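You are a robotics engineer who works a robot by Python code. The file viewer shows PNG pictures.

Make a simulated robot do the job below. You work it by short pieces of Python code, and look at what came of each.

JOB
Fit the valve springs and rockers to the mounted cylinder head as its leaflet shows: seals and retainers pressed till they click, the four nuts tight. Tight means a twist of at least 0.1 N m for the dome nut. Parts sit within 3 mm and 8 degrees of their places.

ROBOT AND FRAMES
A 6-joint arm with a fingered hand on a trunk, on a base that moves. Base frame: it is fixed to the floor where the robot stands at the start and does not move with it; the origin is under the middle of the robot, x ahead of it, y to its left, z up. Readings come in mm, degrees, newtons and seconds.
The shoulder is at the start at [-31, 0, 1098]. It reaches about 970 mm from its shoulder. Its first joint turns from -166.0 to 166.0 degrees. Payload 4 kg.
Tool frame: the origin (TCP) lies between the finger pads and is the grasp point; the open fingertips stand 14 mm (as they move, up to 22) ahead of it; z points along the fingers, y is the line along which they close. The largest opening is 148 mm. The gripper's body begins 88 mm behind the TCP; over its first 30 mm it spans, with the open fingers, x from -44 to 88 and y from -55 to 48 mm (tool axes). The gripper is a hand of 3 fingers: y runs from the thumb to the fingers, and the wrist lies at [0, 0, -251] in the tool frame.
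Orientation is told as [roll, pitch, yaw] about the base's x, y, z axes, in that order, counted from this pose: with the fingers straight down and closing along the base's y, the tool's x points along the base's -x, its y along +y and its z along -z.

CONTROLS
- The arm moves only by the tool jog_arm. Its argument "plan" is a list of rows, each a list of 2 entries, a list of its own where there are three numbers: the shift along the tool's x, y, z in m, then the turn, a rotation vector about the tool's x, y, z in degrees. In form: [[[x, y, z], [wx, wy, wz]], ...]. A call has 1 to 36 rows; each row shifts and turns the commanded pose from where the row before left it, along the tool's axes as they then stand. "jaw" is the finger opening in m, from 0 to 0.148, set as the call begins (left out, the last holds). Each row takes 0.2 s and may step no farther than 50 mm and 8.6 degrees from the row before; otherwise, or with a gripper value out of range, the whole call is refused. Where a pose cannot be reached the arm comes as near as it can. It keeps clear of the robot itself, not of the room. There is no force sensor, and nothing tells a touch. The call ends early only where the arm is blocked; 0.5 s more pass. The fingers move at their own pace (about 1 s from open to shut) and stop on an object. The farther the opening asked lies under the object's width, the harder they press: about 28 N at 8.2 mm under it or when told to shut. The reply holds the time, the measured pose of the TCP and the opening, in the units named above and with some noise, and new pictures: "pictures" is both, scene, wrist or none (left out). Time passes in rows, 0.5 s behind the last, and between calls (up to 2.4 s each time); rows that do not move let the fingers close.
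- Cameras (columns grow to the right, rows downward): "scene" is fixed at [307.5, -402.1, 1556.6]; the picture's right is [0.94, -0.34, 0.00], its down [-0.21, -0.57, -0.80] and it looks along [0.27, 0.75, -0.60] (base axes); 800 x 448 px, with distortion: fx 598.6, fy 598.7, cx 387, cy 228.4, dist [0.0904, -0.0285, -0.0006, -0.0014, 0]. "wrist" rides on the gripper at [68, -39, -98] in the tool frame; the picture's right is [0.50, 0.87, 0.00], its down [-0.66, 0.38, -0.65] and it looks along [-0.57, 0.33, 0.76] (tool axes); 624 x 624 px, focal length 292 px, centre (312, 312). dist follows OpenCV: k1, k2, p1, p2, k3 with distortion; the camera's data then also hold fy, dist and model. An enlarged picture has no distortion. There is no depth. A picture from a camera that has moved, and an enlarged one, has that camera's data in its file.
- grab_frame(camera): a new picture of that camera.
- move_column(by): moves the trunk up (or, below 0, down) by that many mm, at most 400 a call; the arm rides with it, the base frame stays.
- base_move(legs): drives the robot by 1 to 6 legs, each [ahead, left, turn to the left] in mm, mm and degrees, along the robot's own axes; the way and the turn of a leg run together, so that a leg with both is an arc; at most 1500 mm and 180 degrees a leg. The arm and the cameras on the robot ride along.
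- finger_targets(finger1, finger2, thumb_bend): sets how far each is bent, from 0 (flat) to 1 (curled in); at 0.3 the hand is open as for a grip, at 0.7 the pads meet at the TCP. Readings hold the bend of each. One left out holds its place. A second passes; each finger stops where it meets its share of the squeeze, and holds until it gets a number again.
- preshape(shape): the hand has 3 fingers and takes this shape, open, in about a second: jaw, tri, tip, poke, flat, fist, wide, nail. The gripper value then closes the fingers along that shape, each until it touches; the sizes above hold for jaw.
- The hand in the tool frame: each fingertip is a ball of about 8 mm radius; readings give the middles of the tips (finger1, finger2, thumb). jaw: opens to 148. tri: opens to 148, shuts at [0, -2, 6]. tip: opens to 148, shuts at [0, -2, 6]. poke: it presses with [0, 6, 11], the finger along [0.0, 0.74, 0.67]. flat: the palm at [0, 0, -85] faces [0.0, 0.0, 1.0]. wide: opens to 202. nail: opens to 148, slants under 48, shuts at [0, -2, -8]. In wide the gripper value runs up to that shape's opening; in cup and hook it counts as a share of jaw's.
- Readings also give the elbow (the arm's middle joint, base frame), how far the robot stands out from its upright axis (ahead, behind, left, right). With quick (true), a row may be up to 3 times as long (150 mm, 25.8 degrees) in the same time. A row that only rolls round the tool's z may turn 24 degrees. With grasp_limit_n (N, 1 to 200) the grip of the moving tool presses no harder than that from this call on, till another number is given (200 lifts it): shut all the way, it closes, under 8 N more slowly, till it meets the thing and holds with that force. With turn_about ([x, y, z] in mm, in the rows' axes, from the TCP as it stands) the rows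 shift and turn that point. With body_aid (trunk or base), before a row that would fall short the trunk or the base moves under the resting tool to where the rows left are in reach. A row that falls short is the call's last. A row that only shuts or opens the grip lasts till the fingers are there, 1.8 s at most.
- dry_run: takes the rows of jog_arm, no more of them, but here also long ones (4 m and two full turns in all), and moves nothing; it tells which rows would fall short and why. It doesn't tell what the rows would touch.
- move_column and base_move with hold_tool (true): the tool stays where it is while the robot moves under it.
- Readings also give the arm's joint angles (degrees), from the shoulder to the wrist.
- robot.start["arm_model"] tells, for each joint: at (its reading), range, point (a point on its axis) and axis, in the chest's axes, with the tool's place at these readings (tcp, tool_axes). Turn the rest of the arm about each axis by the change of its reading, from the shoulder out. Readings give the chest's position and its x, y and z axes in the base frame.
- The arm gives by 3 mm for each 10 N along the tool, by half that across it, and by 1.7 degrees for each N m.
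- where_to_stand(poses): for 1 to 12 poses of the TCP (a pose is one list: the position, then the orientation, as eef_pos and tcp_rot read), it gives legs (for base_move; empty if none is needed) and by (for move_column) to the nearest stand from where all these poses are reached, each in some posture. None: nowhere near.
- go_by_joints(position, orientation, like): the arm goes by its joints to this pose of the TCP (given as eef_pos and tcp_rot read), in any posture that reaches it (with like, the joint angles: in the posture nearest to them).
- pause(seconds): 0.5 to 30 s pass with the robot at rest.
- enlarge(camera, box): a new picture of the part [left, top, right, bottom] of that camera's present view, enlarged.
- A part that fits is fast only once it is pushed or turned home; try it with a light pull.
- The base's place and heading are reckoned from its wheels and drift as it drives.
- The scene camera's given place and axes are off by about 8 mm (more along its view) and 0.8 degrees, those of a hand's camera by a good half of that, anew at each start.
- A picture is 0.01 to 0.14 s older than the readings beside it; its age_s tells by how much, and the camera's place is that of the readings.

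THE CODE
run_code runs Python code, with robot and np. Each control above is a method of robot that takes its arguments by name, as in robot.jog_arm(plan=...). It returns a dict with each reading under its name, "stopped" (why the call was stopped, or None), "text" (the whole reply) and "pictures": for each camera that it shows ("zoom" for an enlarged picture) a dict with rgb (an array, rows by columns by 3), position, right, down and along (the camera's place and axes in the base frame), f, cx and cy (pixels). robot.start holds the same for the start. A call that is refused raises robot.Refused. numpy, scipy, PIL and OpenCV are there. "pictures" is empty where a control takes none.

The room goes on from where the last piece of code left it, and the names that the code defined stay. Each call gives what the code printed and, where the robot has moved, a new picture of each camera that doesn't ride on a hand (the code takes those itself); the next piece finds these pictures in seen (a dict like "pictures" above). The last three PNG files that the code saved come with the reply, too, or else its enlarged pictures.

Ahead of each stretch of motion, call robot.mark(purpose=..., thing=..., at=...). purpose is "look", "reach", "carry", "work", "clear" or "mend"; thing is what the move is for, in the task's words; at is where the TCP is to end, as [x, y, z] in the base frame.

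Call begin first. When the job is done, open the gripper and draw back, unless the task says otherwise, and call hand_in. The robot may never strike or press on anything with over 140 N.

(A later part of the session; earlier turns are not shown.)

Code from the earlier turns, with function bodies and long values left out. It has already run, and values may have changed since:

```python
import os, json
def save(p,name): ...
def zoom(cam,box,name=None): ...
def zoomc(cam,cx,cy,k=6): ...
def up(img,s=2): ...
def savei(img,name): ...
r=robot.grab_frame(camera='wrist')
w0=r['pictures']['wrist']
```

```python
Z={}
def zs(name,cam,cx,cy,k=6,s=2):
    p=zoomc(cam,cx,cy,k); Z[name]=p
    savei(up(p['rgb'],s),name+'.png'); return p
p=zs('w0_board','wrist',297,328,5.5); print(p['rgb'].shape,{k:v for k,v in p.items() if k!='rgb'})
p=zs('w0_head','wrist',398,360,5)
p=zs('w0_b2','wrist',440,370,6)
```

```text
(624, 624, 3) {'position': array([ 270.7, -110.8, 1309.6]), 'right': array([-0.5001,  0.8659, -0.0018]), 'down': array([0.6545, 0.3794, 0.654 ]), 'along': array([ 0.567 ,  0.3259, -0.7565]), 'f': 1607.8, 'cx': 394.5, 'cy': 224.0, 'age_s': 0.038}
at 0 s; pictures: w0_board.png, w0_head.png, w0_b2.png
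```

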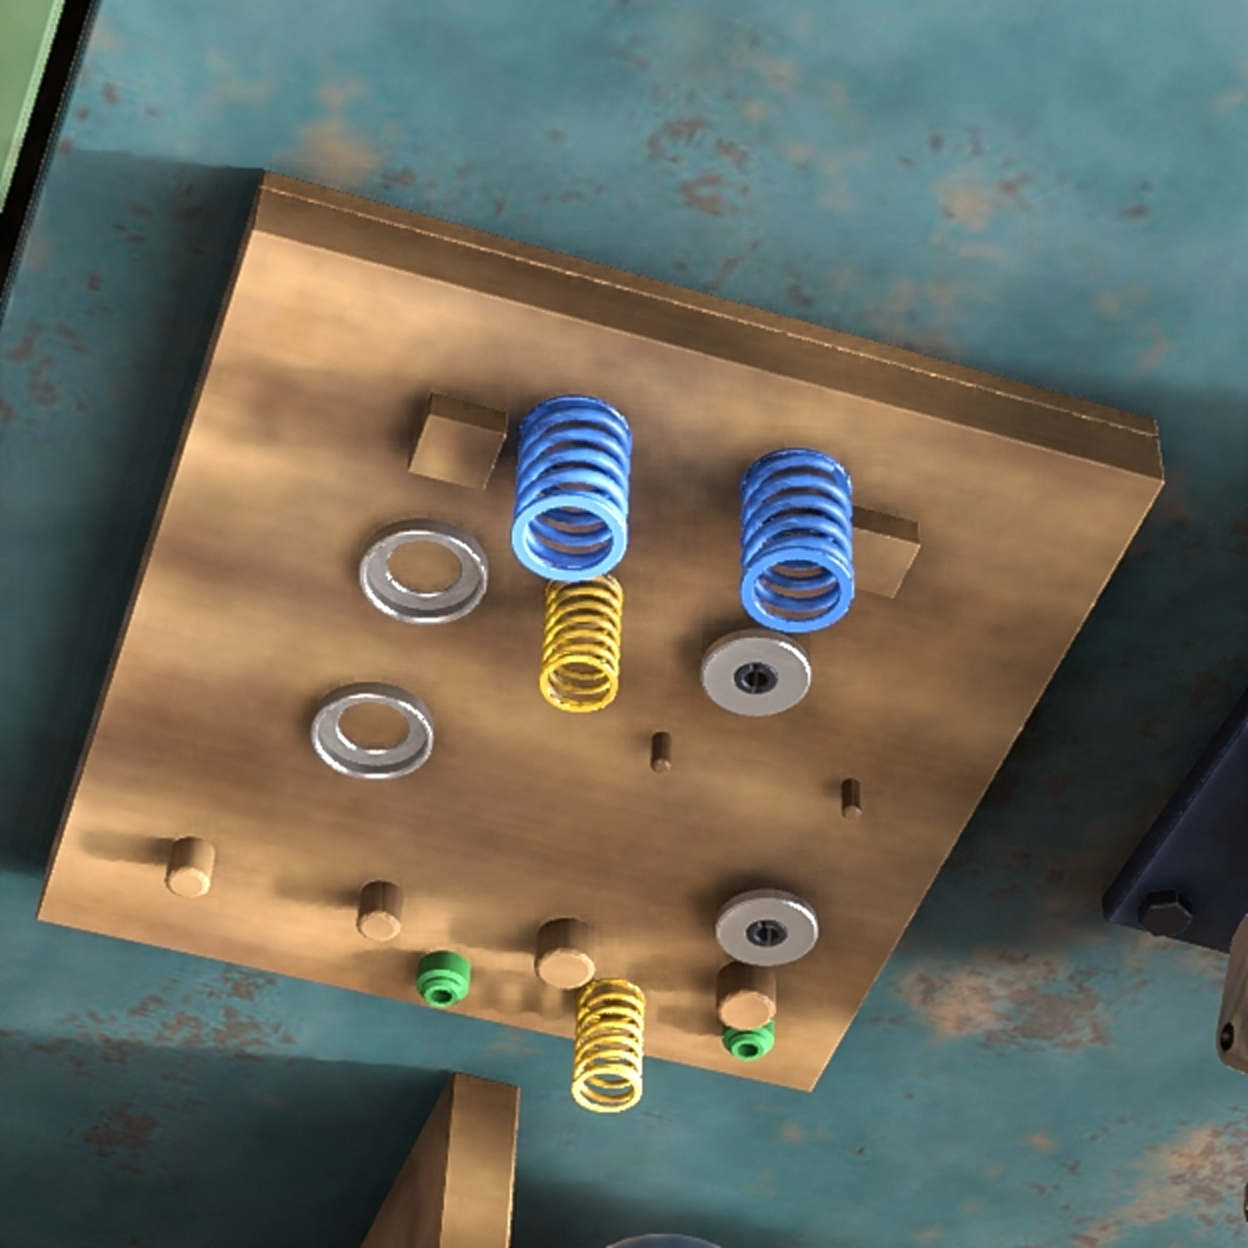

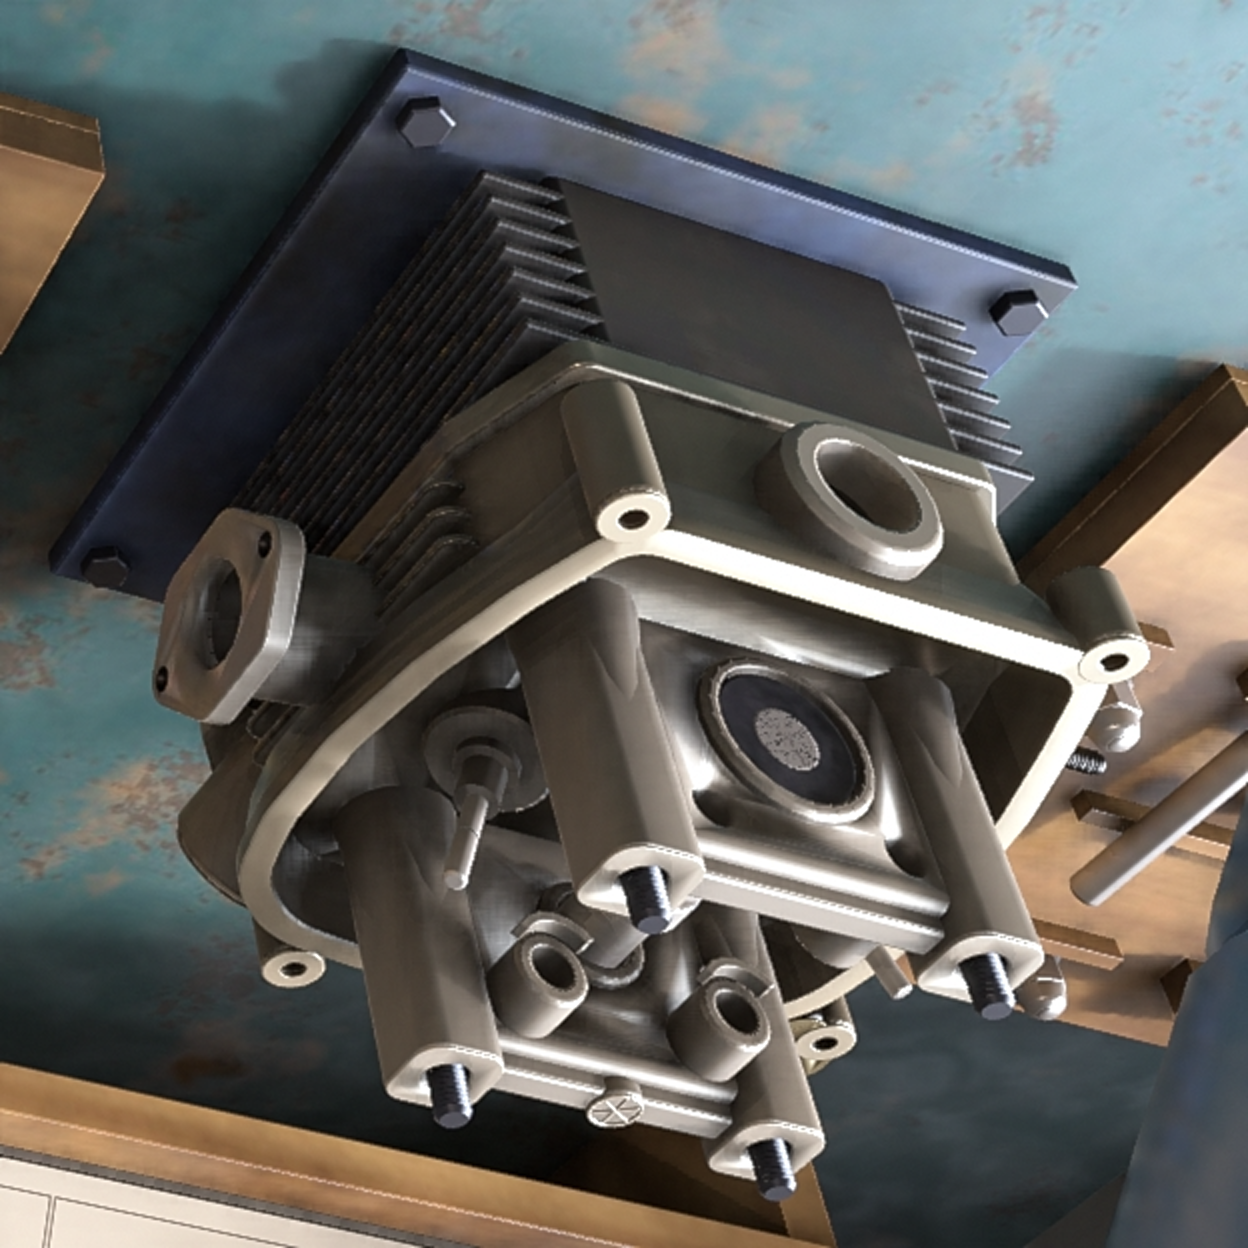

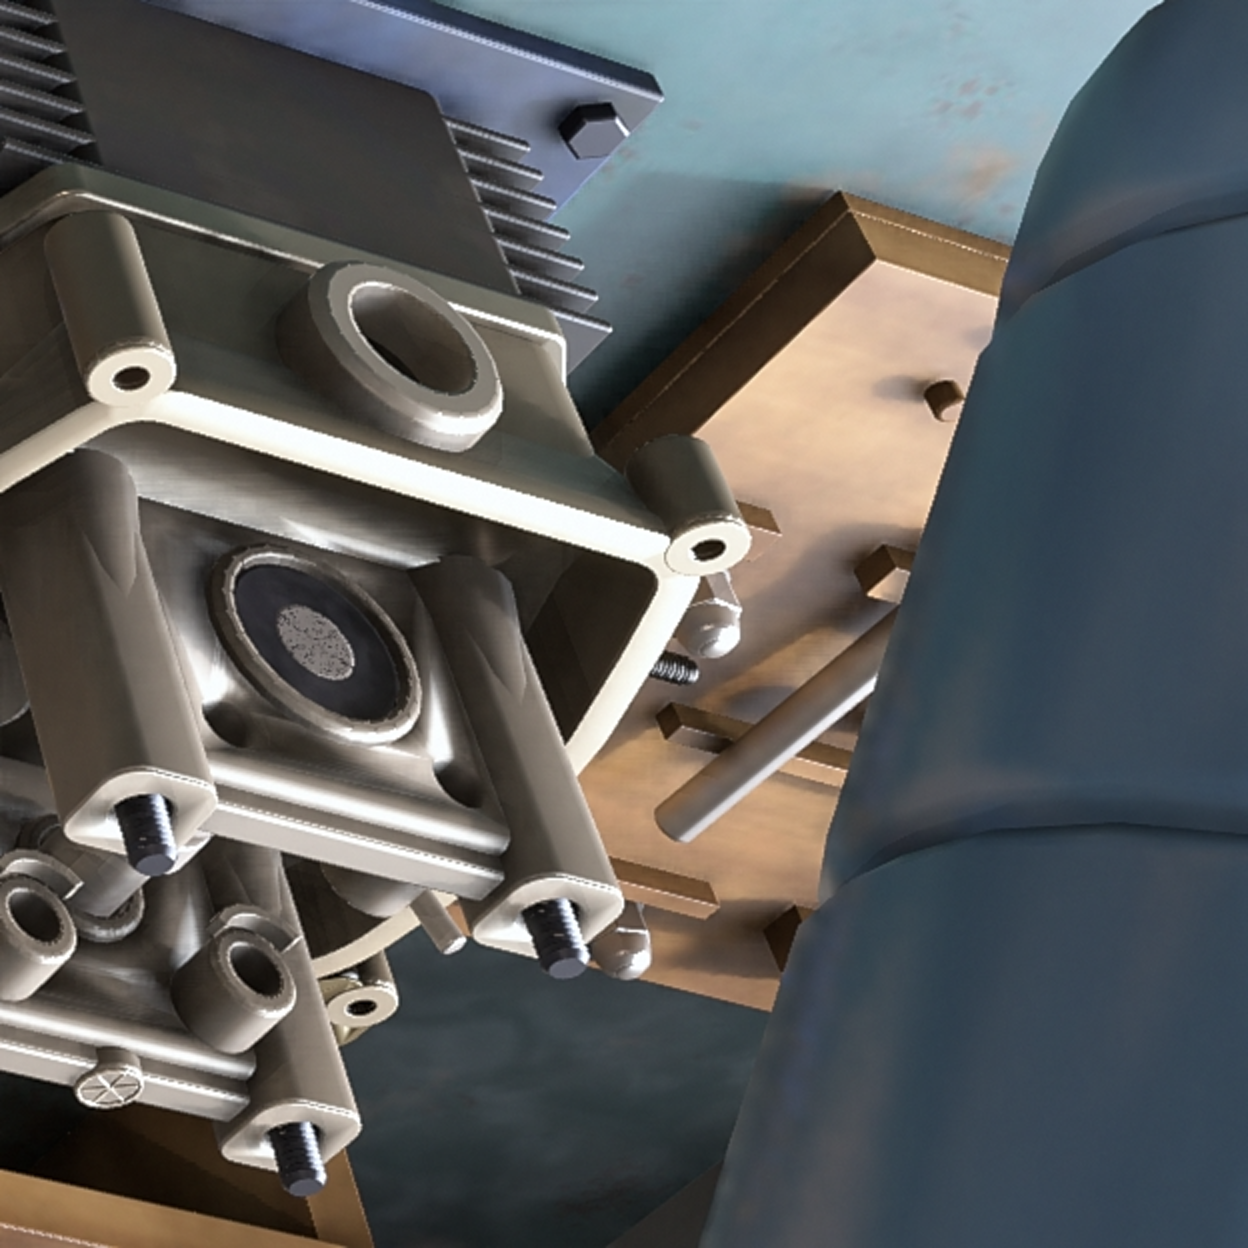

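```python
lib=r'''
import numpy as np, cv2
from scipy.spatial.transform import Rotation as Rot
from scipy.optimize import least_squares
np.set_printoptions(precision=2,suppress=True,linewidth=160)
R0=np.diag([-1.,1,-1])
def rpy2R(r): return Rot.from_euler('xyz',r,degrees=True).as_matrix()@R0
def R2rpy(R): return Rot.from_matrix(R@R0.T).as_euler('xyz',degrees=True)
def rv(v): return Rot.from_rotvec(np.radians(v)).as_matrix()
def unit(v):
    v=np.asarray(v,float); return v/np.linalg.norm(v)
def camR(p):
    M=np.array([p['right'],p['down'],p['along']],float).T
    U,_,Vt=np.linalg.svd(M); return U@Vt
def tri_rays(rays):
    A=np.zeros((3,3));b=np.zeros(3)
    for o,d in rays:
        P=np.eye(3)-np.outer(d,d);A+=P;b+=P@o
    X=np.linalg.solve(A,b)
    return X,[round(float(np.linalg.norm(np.cross(X-o,d))),2) for o,d in rays]
'''
open('lib.py','w').write(lib); exec(lib)
zs('s0_head','scene',400,245); zs('s0_b2','scene',355,210); zs('s0_b1','scene',505,375,5); zs('s0_b1b','scene',525,345)
os.remove('s0_head.png');os.remove('s0_b2.png');os.remove('s0_b1.png');os.remove('s0_b1b.png')
def ray0(n,u,v,s=2):
    p=Z[n]; d=camR(p)@np.array([(u/s-p['cx'])/p['f'],(v/s-p['cy'])/p['f'],1]); return np.array(p['position'],float),unit(d)
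OBS={ # name: {pic:(u,v)}
'studNR':{'s0_head':(748,362),'w0_head':(653,922)},
'studNL':{'s0_head':(467,51),'w0_head':(996,1008)},
'studFR':{'s0_head':(1224,211),'w0_head':(453,1117)},
'studFL':{'s0_b2':(1464,335),'w0_head':(777,1190)},
'stemR':{'s0_head':(1037,524),'w0_head':(455,881)},
'stemL':{'s0_head':(643,99),'w0_head':(903,993)},
'earNL':{'s0_head':(123,403),'w0_head':(1113,662)},
'earNR':{'s0_head':(495,885),'w0_head':(633,519)},
'earFR':{'s0_head':(1449,489),'w0_head':(293,969)},
'star':{'s0_head':(1058,115),'w0_head':(614,1110)},
'bossR':{'s0_head':(1013,342),'w0_head':(553,966)},
'bossL':{'s0_head':(848,168),'w0_head':(738,1011)},
'seatA':{'s0_b1':(842,655),'w0_board':(423,574)},
'seatB':{'s0_b1':(1079,515),'w0_board':(372,735)},
'blueA':{'s0_b1':(552,570),'w0_board':(569,539)},
'blueB':{'s0_b1':(356,361),'w0_board':(797,591)},
'yelA':{'s0_b1':(703,409),'w0_board':(579,683)},
'yelB':{'s0_b1b':(934,186),'w0_board':(607,1089)},
'retA':{'s0_b1':(547,306),'w0_board':(756,678)},
'retB':{'s0_b1b':(560,283),'w0_board':(767,933)},
'sealA':{'s0_b1b':(1122,460),'w0_board':(441,995)},
'sealB':{'s0_b1b':(738,136),'w0_board':(747,1048)},
'b1FL':{'s0_b1b':(731,32),'w0_board':(812,1091)},
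'peg1':{'s0_b1':(1467,478),'w0_board':(187,881)},
'peg2':{'s0_b1':(1268,287),'w0_board':(378,925)},
'peg3':{'s0_b1':(1081,108),'w0_board':(564,968)},
'peg4':{'s0_b1b':(686,190),'w0_board':(746,1010)},
}
for k,o in OBS.items():
    X,e=tri_rays([ray0(n,*uv) for n,uv in o.items()]); print(k,X,e)
```

```text
studNR [ 541.52  207.89 1043.26] [2.08, 2.08]
studNL [ 529.07  269.68 1047.05] [3.76, 3.76]
studFR [ 607.92  222.23 1038.4 ] [1.8, 1.8]
studFL [ 595.07  285.39 1041.78] [3.44, 3.44]
stemR [ 575.23  200.53 1016.73] [0.98, 0.98]
stemL [ 557.33  285.93 1022.58] [3.09, 3.09]
earNL [ 480.49  259.16 1014.3 ] [3.06, 3.06]
earNR [ 498.88  176.54 1004.13] [0.34, 0.34]
earFR [638.65 217.79 991.78] [0.68, 0.68]
star [ 599.95  253.84 1032.25] [2.43, 2.43]
bossR [ 584.08  229.34 1019.57] [1.82, 1.82]
bossL [ 576.93  265.56 1021.5 ] [2.64, 2.64]
seatA [636.48  23.7  893.23] [4.26, 4.26]
seatB [678.41  33.4  892.95] [4.12, 4.12]
blueA [595.14  32.66 918.26] [4.26, 4.26]
blueB [583.63  69.24 922.62] [3.69, 3.69]
yelA [627.18  51.15 915.39] [3.68, 3.68]
yelB [724.04 108.03 916.03] [2.66, 2.66]
retA [620.56  82.28 904.48] [3.54, 3.54]
retB [679.79 118.51 904.63] [2.77, 2.77]
sealA [733.1   74.83 899.1 ] [3.33, 3.33]
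sealB [712.93 133.04 904.03] [2.33, 2.33]
b1FL [725.63 155.29 897.31] [2.42, 2.42]
peg1 [730.31  19.03 895.46] [3.98, 3.98]
peg2 [720.74  55.23 898.46] [3.58, 3.58]
peg3 [711.09  90.87 901.65] [3.18, 3.18]
peg4 [701.68 126.42 904.98] [2.45, 2.45]
at 0 s; pictures: 020_zoom.png, 021_zoom.png, 022_zoom.png
```

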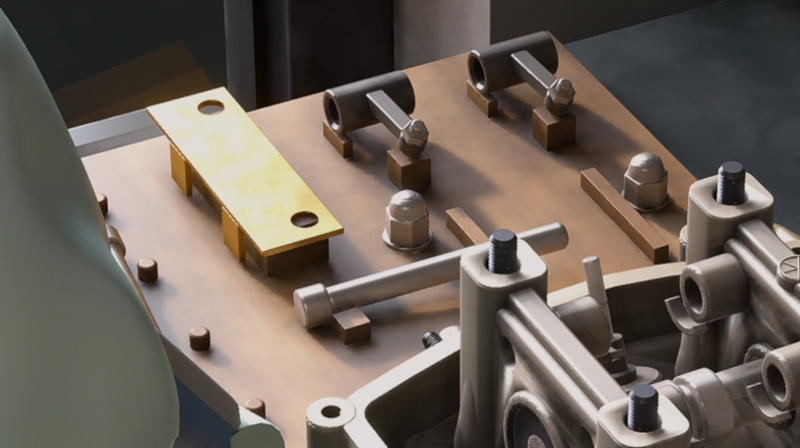

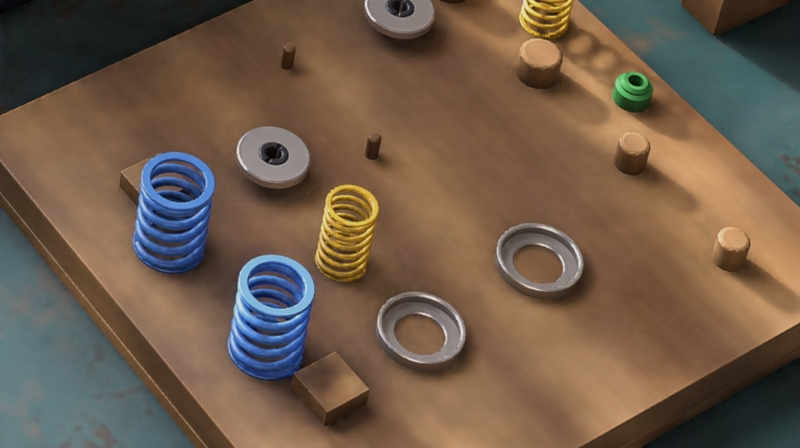

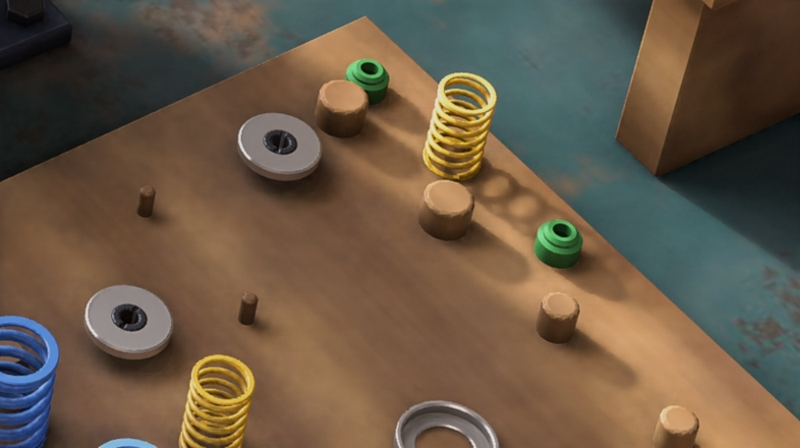

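```python
p=zs('s0_f1','scene',275,400,4); p=zs('s0_f2','scene',165,300,5); p=zs('s0_f3','scene',325,270,6)
```

```text
Traceback (most recent call last):
  File "code8", line 2, in <module>
    p=zs('s0_f1','scene',275,400,4); p=zs('s0_f2','scene',165,300,5); p=zs('s0_f3','scene',325,270,6)
  File "code6", line 4, in zs
    p=zoomc(cam,cx,cy,k); Z[name]=p
  File "code2", line 6, in zoomc
    return zoom(cam,[cx-w/2,cy-h/2,cx+w/2,cy+h/2])
  File "code1", line 9, in zoom
    r=robot.enlarge(camera=cam,box=box)
Refused: 456.0 is not a number from 0 to 448
at 0 s; pictures: none, as the robot has not moved
```

```python
def zoomc(cam,cx,cy,k=6):
    W,H=(800,448) if cam=='scene' else (624,624)
    w=W/k;h=H/k
    cx=min(max(cx,w/2+.01),W-w/2-.01); cy=min(max(cy,h/2+.01),H-h/2-.01)
    return zoom(cam,[cx-w/2,cy-h/2,cx+w/2,cy+h/2])
p=zs('s0_f1','scene',275,400,4); p=zs('s0_f2','scene',165,300,5); p=zs('s0_f3','scene',325,270,6)
```

```text
at 0 s; pictures: s0_f1.png, s0_f2.png, s0_f3.png
```

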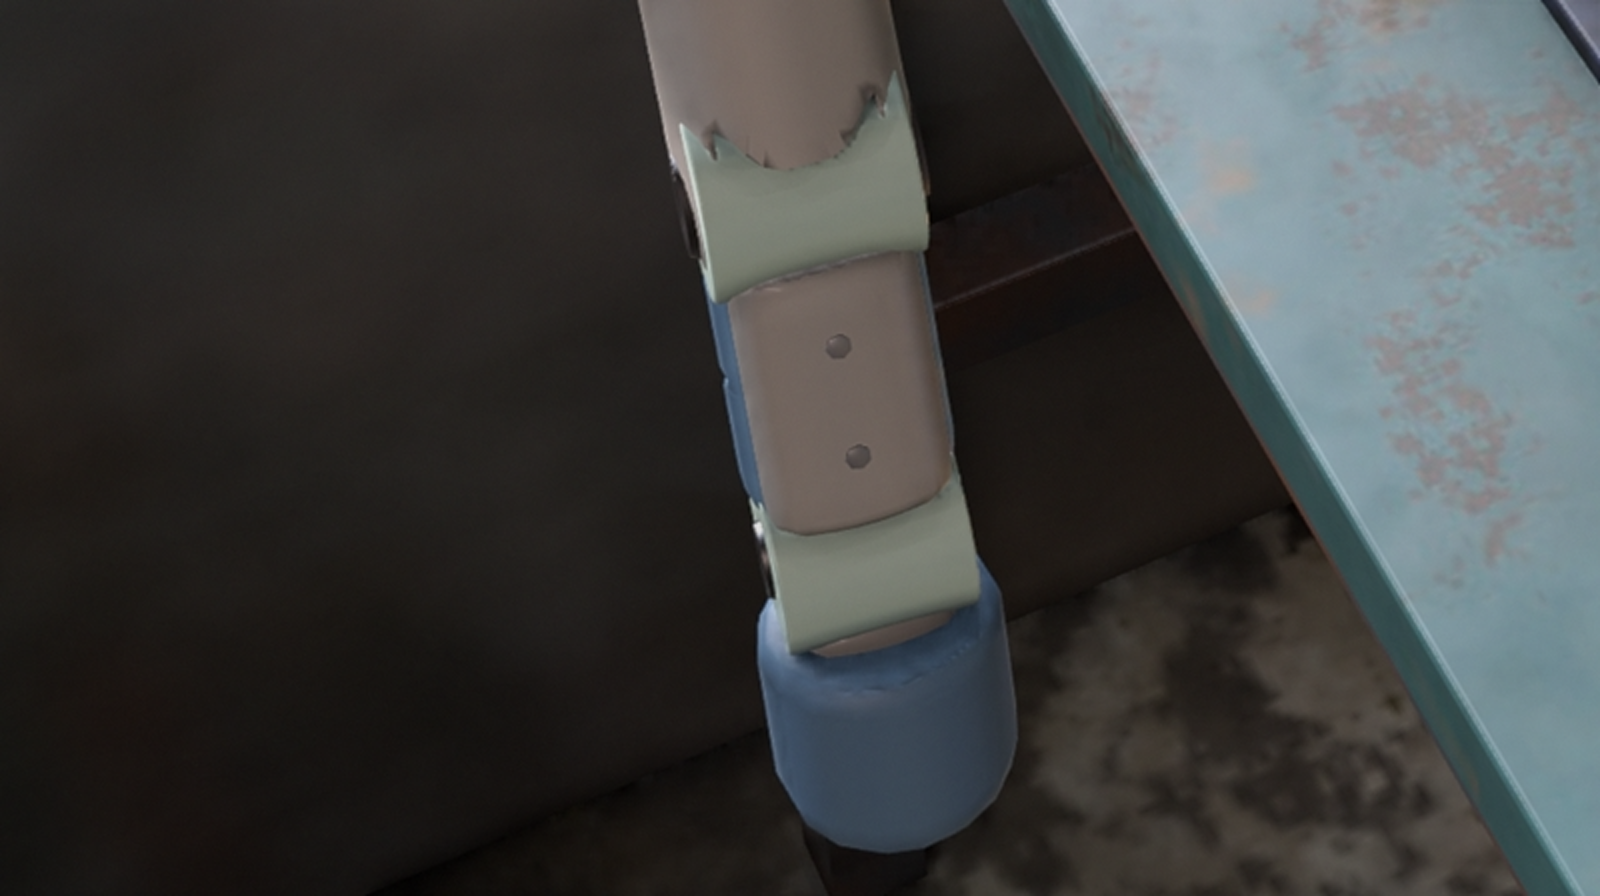

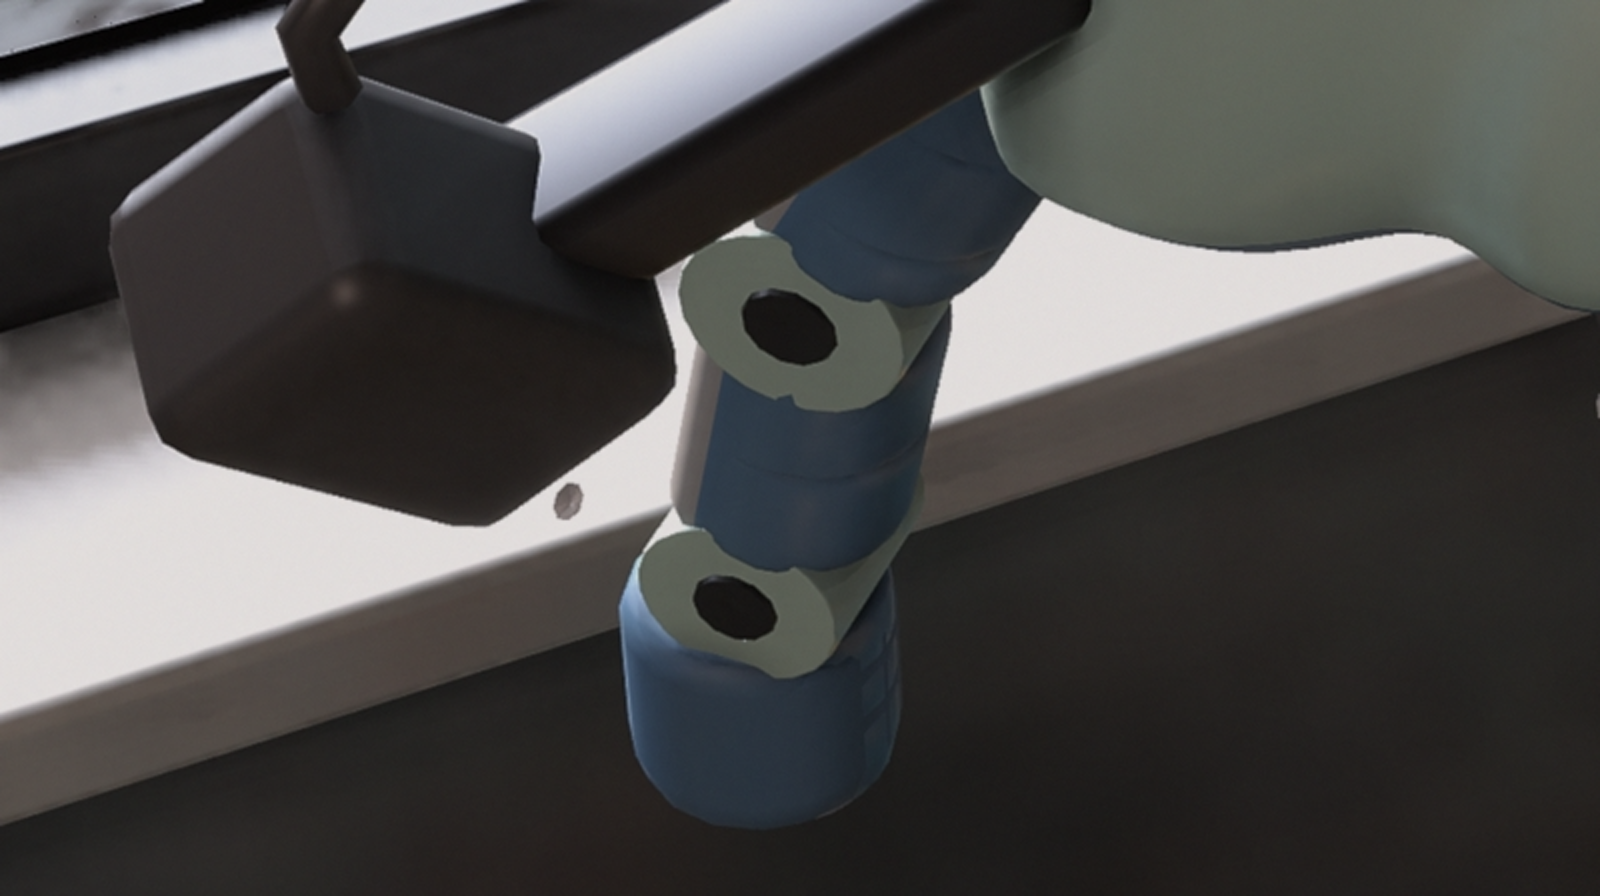

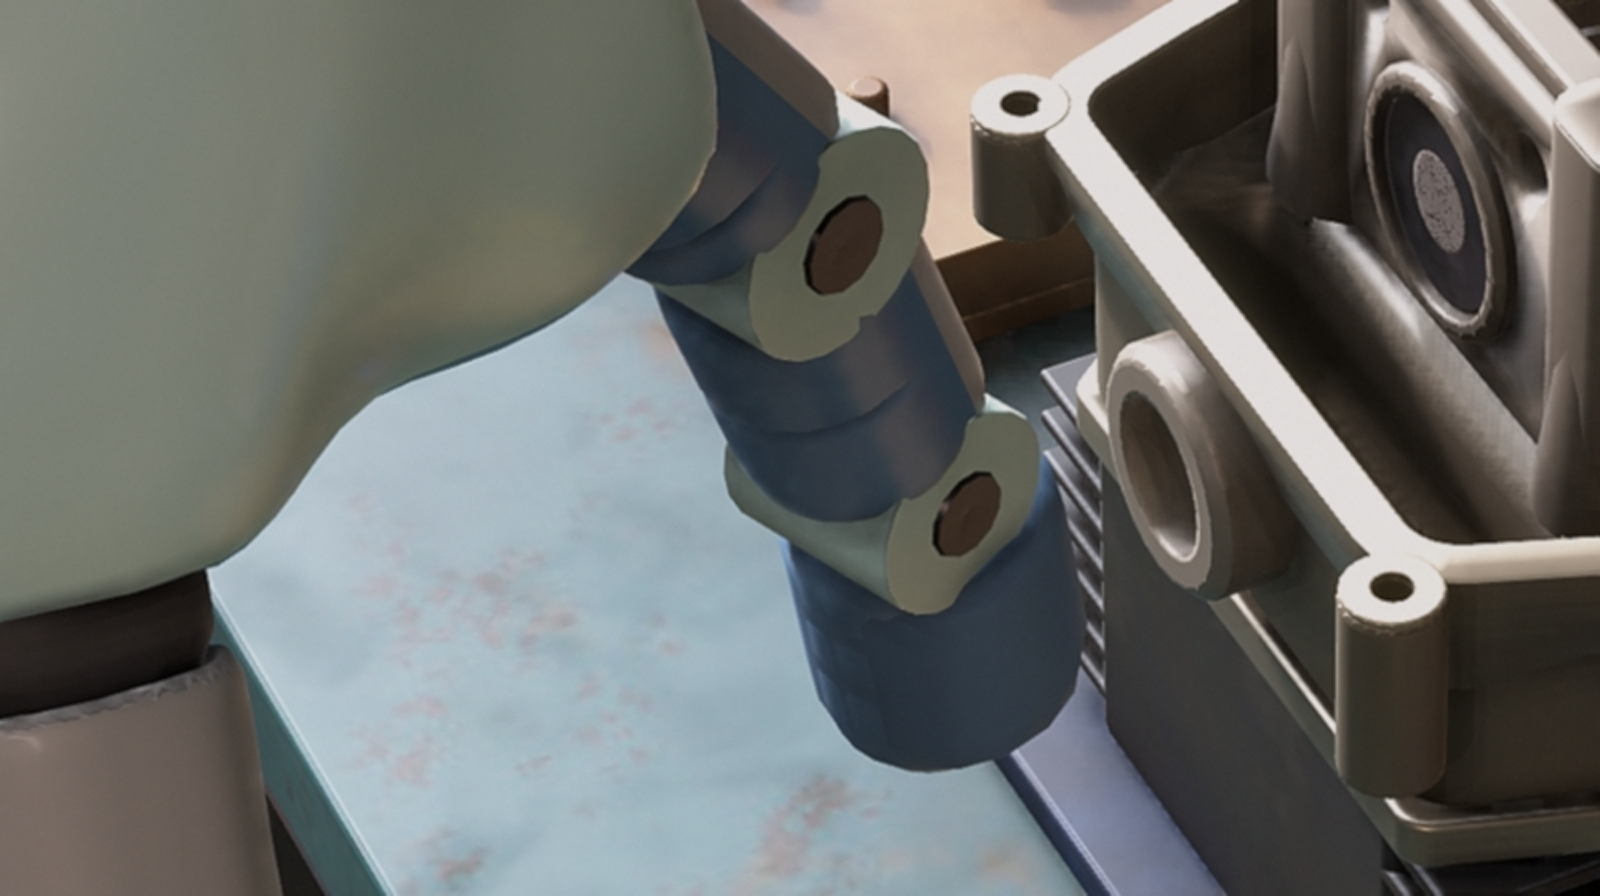

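```python
r=robot.grab_frame(camera='wrist'); print(r.keys()); print(r['text'])
for i in range(5):
    r=robot.grab_frame(camera='wrist'); p=r['pictures']['wrist']; print(p['position'],p['along'],p['right'],r.get('eef_pos'),r.get('time_s'))
print(robot.start['pictures'].keys())
print({k:v for k,v in robot.start['pictures']['scene'].items() if k!='rgb'})
try:
    r=robot.dry_run(plan=[[[-0.3,0.1,0.3],[0,0,0]]]); print(r)
except Exception as e: print(e)
zs('w0_t1','wrist',75,205,4); zs('w0_t2','wrist',510,205,4); zs('w0_t3','wrist',300,420,6)
```

```text
dict_keys(['stopped', 'text', 'taken', 'pictures'])
taken
[ 270.7 -110.8 1309.6] [ 0.57  0.33 -0.76] [-0.5   0.87 -0.  ] None None
[ 270.7 -110.8 1309.6] [ 0.57  0.33 -0.76] [-0.5   0.87 -0.  ] None None
[ 270.7 -110.8 1309.6] [ 0.57  0.33 -0.76] [-0.5   0.87 -0.  ] None None
[ 270.7 -110.8 1309.6] [ 0.57  0.33 -0.76] [-0.5   0.87 -0.  ] None None
[ 270.7 -110.8 1309.6] [ 0.57  0.33 -0.76] [-0.5   0.87 -0.  ] None None
dict_keys(['scene', 'wrist'])
{'position': array([ 307.5, -402.1, 1556.6]), 'right': array([ 0.94, -0.34,  0.  ]), 'down': array([-0.21, -0.57, -0.8 ]), 'along': array([ 0.27,  0.75, -0.6 ]), 'f': 598.6, 'cx': 387.0, 'cy': 228.4, 'fy': 598.7, 'dist': array([ 0.09, -0.03, -0.  , -0.  ,  0.  ]), 'model': 'radial', 'age_s': 0.029}
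{'stopped': None, 'text': 'every row is in reach\nfingertips at the last pose, as now bent (base frame): [[567.0, 70.0, 906.0], [709.0, 70.0, 906.0], [638.0, -53.0, 906.0]]', 'every row is in reach': '', 'fingertips at the last pose, as now bent (base frame)': [[567.0, 70.0, 906.0], [709.0, 70.0, 906.0], [638.0, -53.0, 906.0]], 'pictures': {}}
at 0 s; pictures: scene, w0_t1.png, w0_t2.png, w0_t3.png
```

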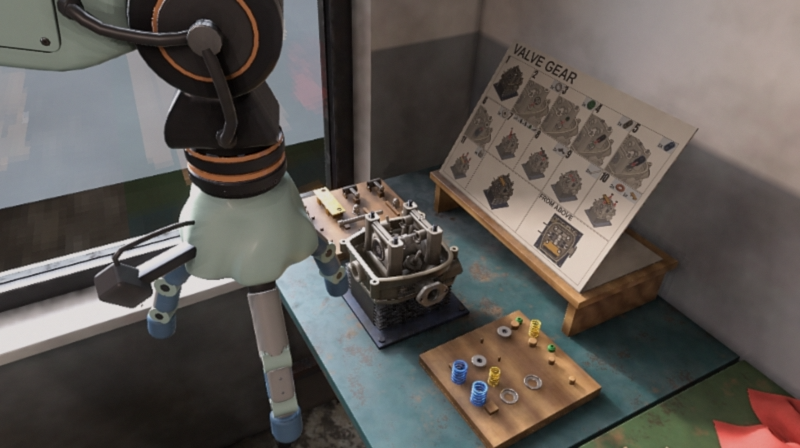

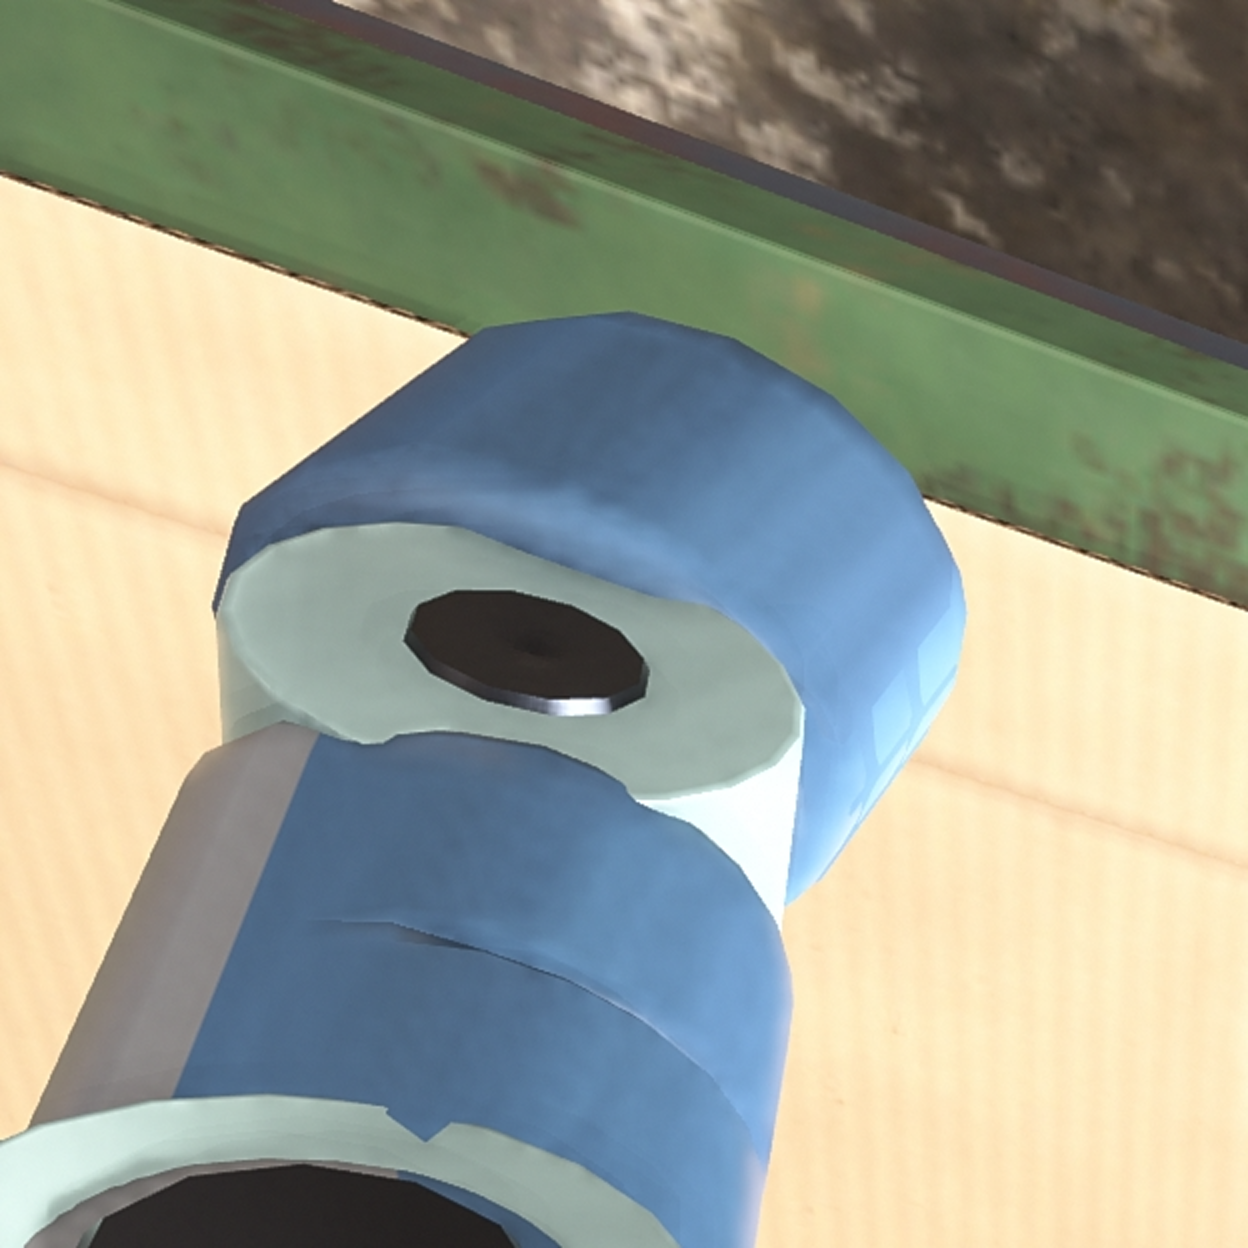

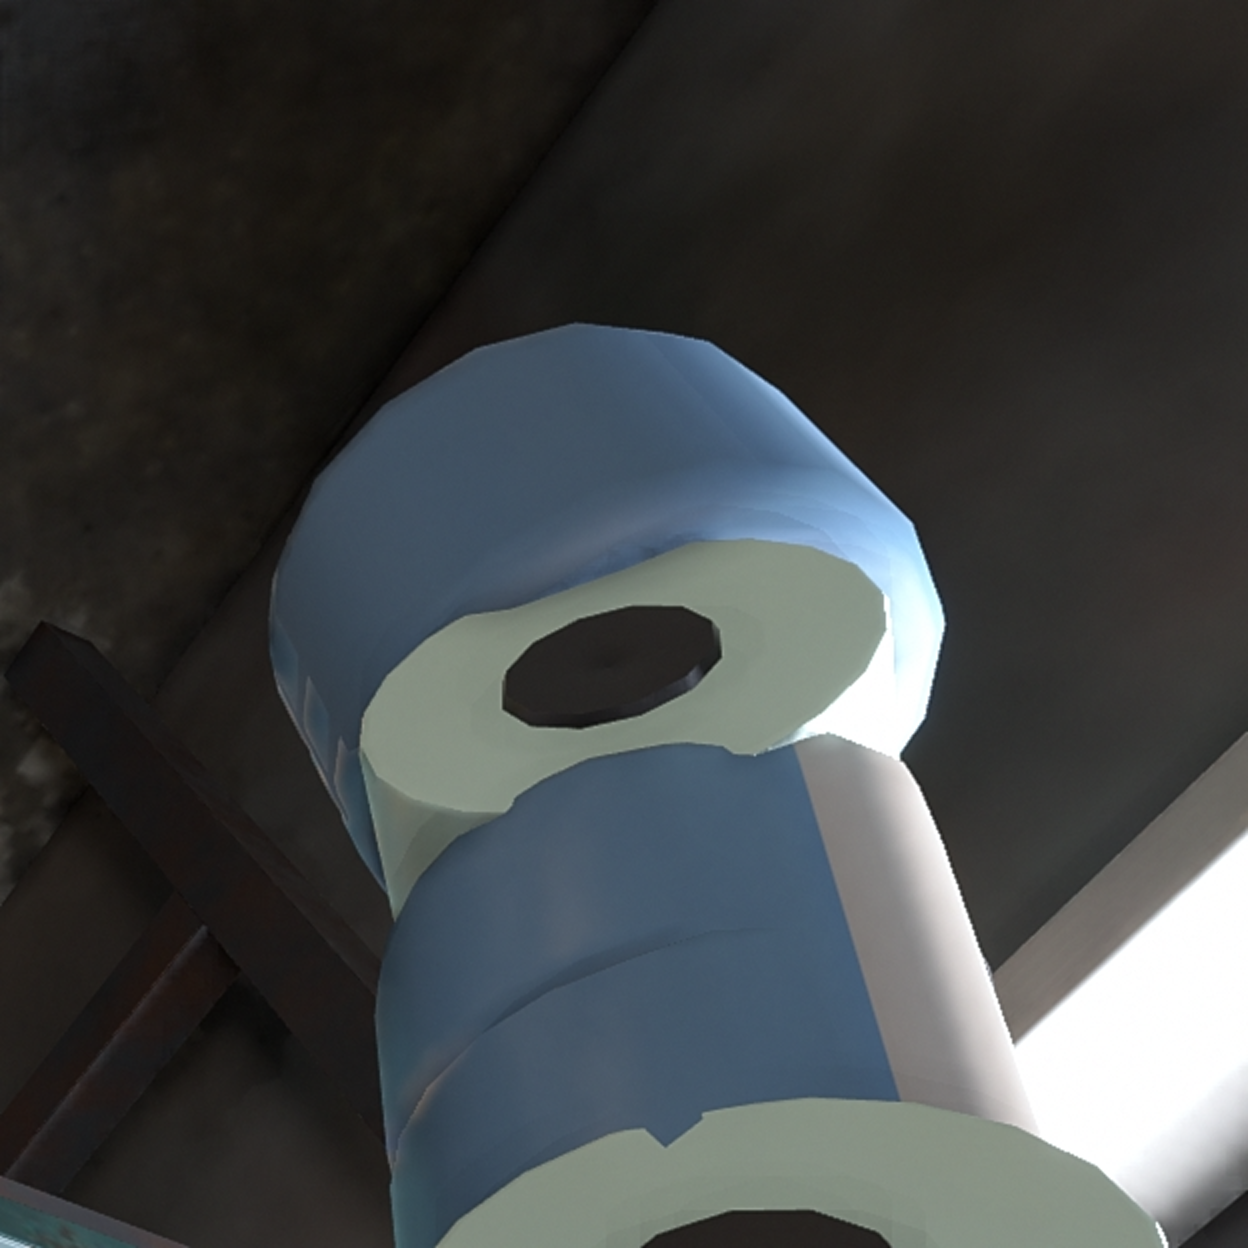

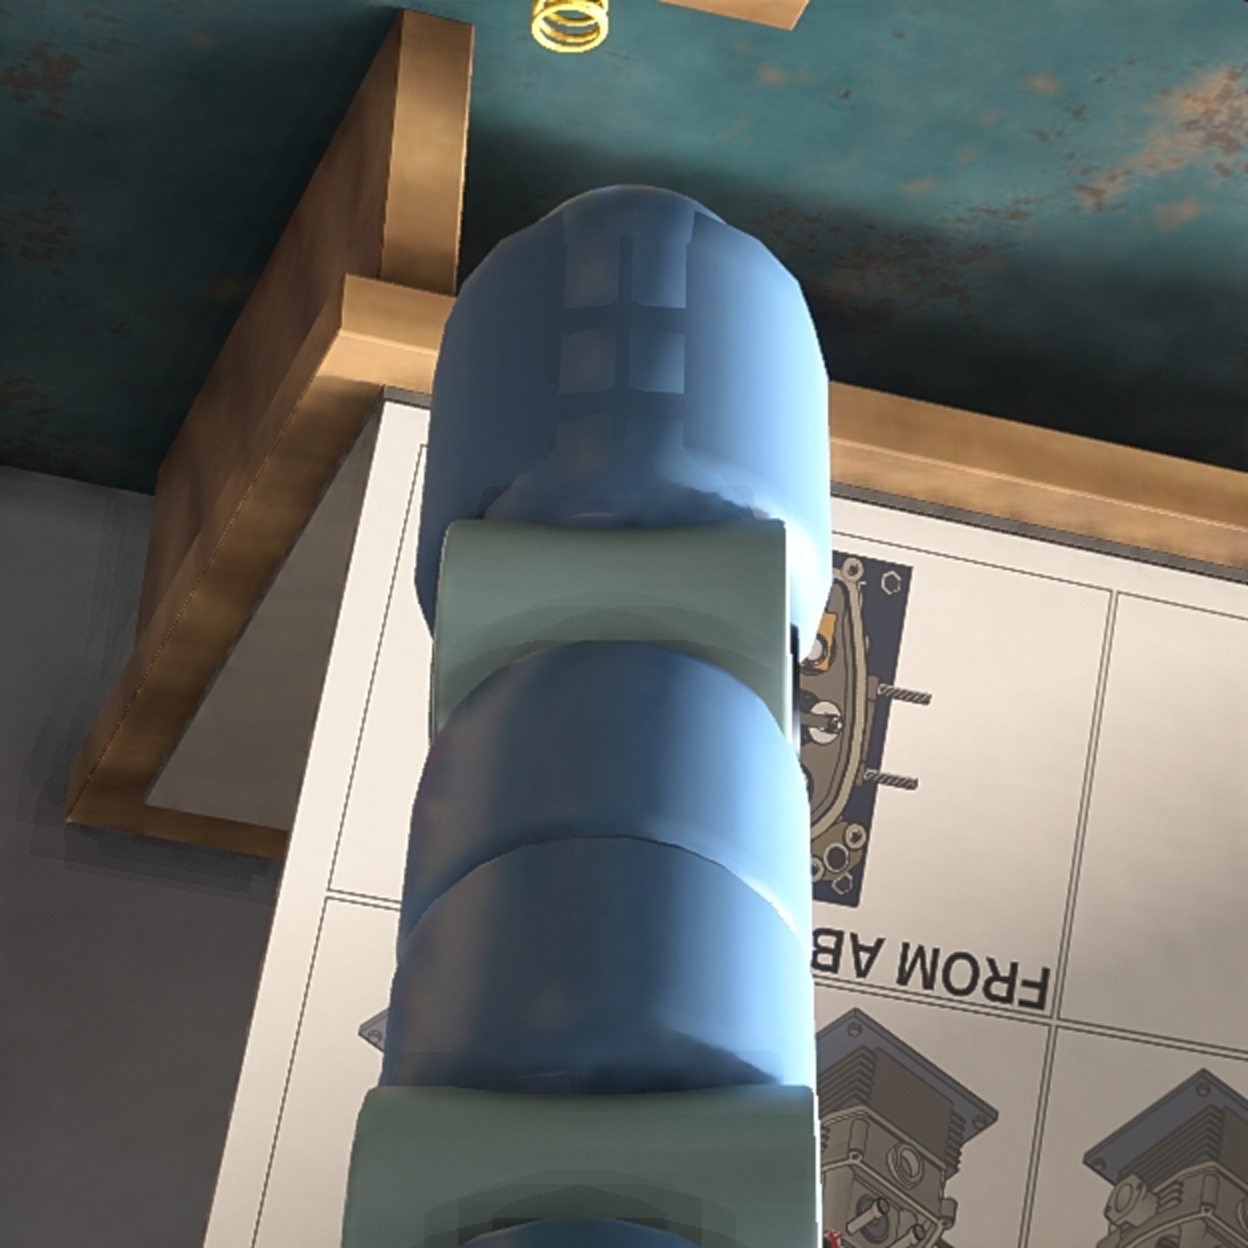

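```python
def onplane0(n,u,v,z,s=2):
    o,d=ray0(n,u,v,s); return o+d*(z-o[2])/d[2]
for k,uv,z in [('rock1',(740,205),915),('rock2',(1030,120),915),('plate',(490,340),915),('shaft',(860,545),910),('nut',(815,400),915),('nut2',(1292,325),915),('corner',(1100,65),900)]:
    print(k,onplane0('s0_b2',*uv,z))
Z['w0']=w0
for uv in [(530,430),(960,588),(0,232),(420,795)]:
    print(onplane0('w0',*uv,875))
print('leg',onplane0('w0',575,282,0),onplane0('w0',875,412,0),'wheel',onplane0('w0',858,122,60))
print('stand',onplane0('w0_board',452,1075,875),onplane0('w0_board',520,1088,875))
poses=[[733,75,895,0,0,0],[724,108,910,0,0,0],[590,30,900,0,0,0],[650,500,905,0,0,0],[520,480,905,0,0,0],[575,200,1016,27,0,12],[557,286,1020,-27,0,12],[440,200,1020,0,0,12]]
print(robot.where_to_stand(poses=poses))
```

```text
rock1 [571.04 536.1  915.  ]
rock2 [623.29 544.09 915.  ]
plate [522.75 512.68 915.  ]
shaft [562.67 447.38 910.  ]
nut [565.85 479.59 915.  ]
nut2 [642.82 473.66 915.  ]
corner [647.46 578.47 900.  ]
[462.78 -83.71 875.  ]
[400.96 325.2  875.  ]
[ 511.82 -421.55  875.  ]
[989.07  -7.15 875.  ]
leg [530.44 -74.84   0.  ] [421.82 626.87   0.  ] wheel [ 85.51 217.7   60.  ]
stand [787.03 102.86 875.  ] [783.67 117.52 875.  ]
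{'stopped': None, 'text': 'legs: [[225.0, 150.0, 0.0]]\nby: 0.0', 'legs': [[225.0, 150.0, 0.0]], 'by': 0.0, 'pictures': {}}
at 0 s; pictures: scene
```

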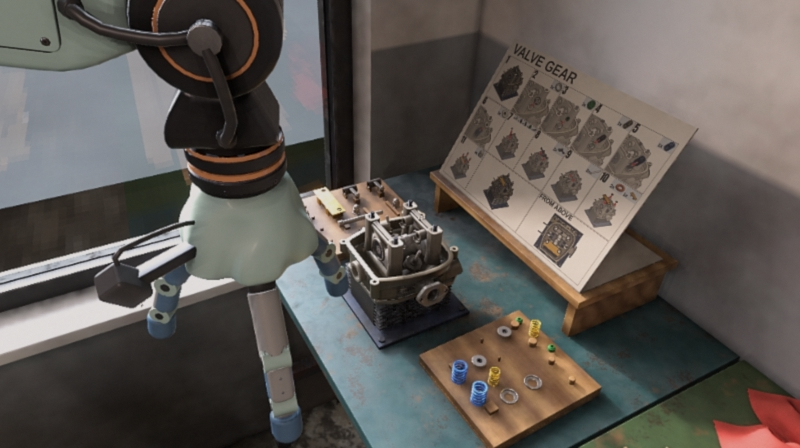

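```python
for uv in [(1210,3),(1100,160),(960,345)]:
    print('wall foot',onplane0('w0',*uv,0))
zs('w0_top','wrist',470,110,2.2)
sc=robot.grab_frame(camera='scene')['pictures']['scene']
zs('s0_left','scene',200,330,2)
# sill edge: same line seen in both cameras
def plane_of(n,a,b):
    o,d1=ray0(n,*a);_,d2=ray0(n,*b); nn=unit(np.cross(d1,d2)); return nn,nn@o
```

```text
wall foot [-297.01  602.07   -0.  ]
wall foot [-98.45 637.7    0.  ]
wall foot [230.28 675.93   0.  ]
at 0 s; pictures: w0_top.png, s0_left.png
```

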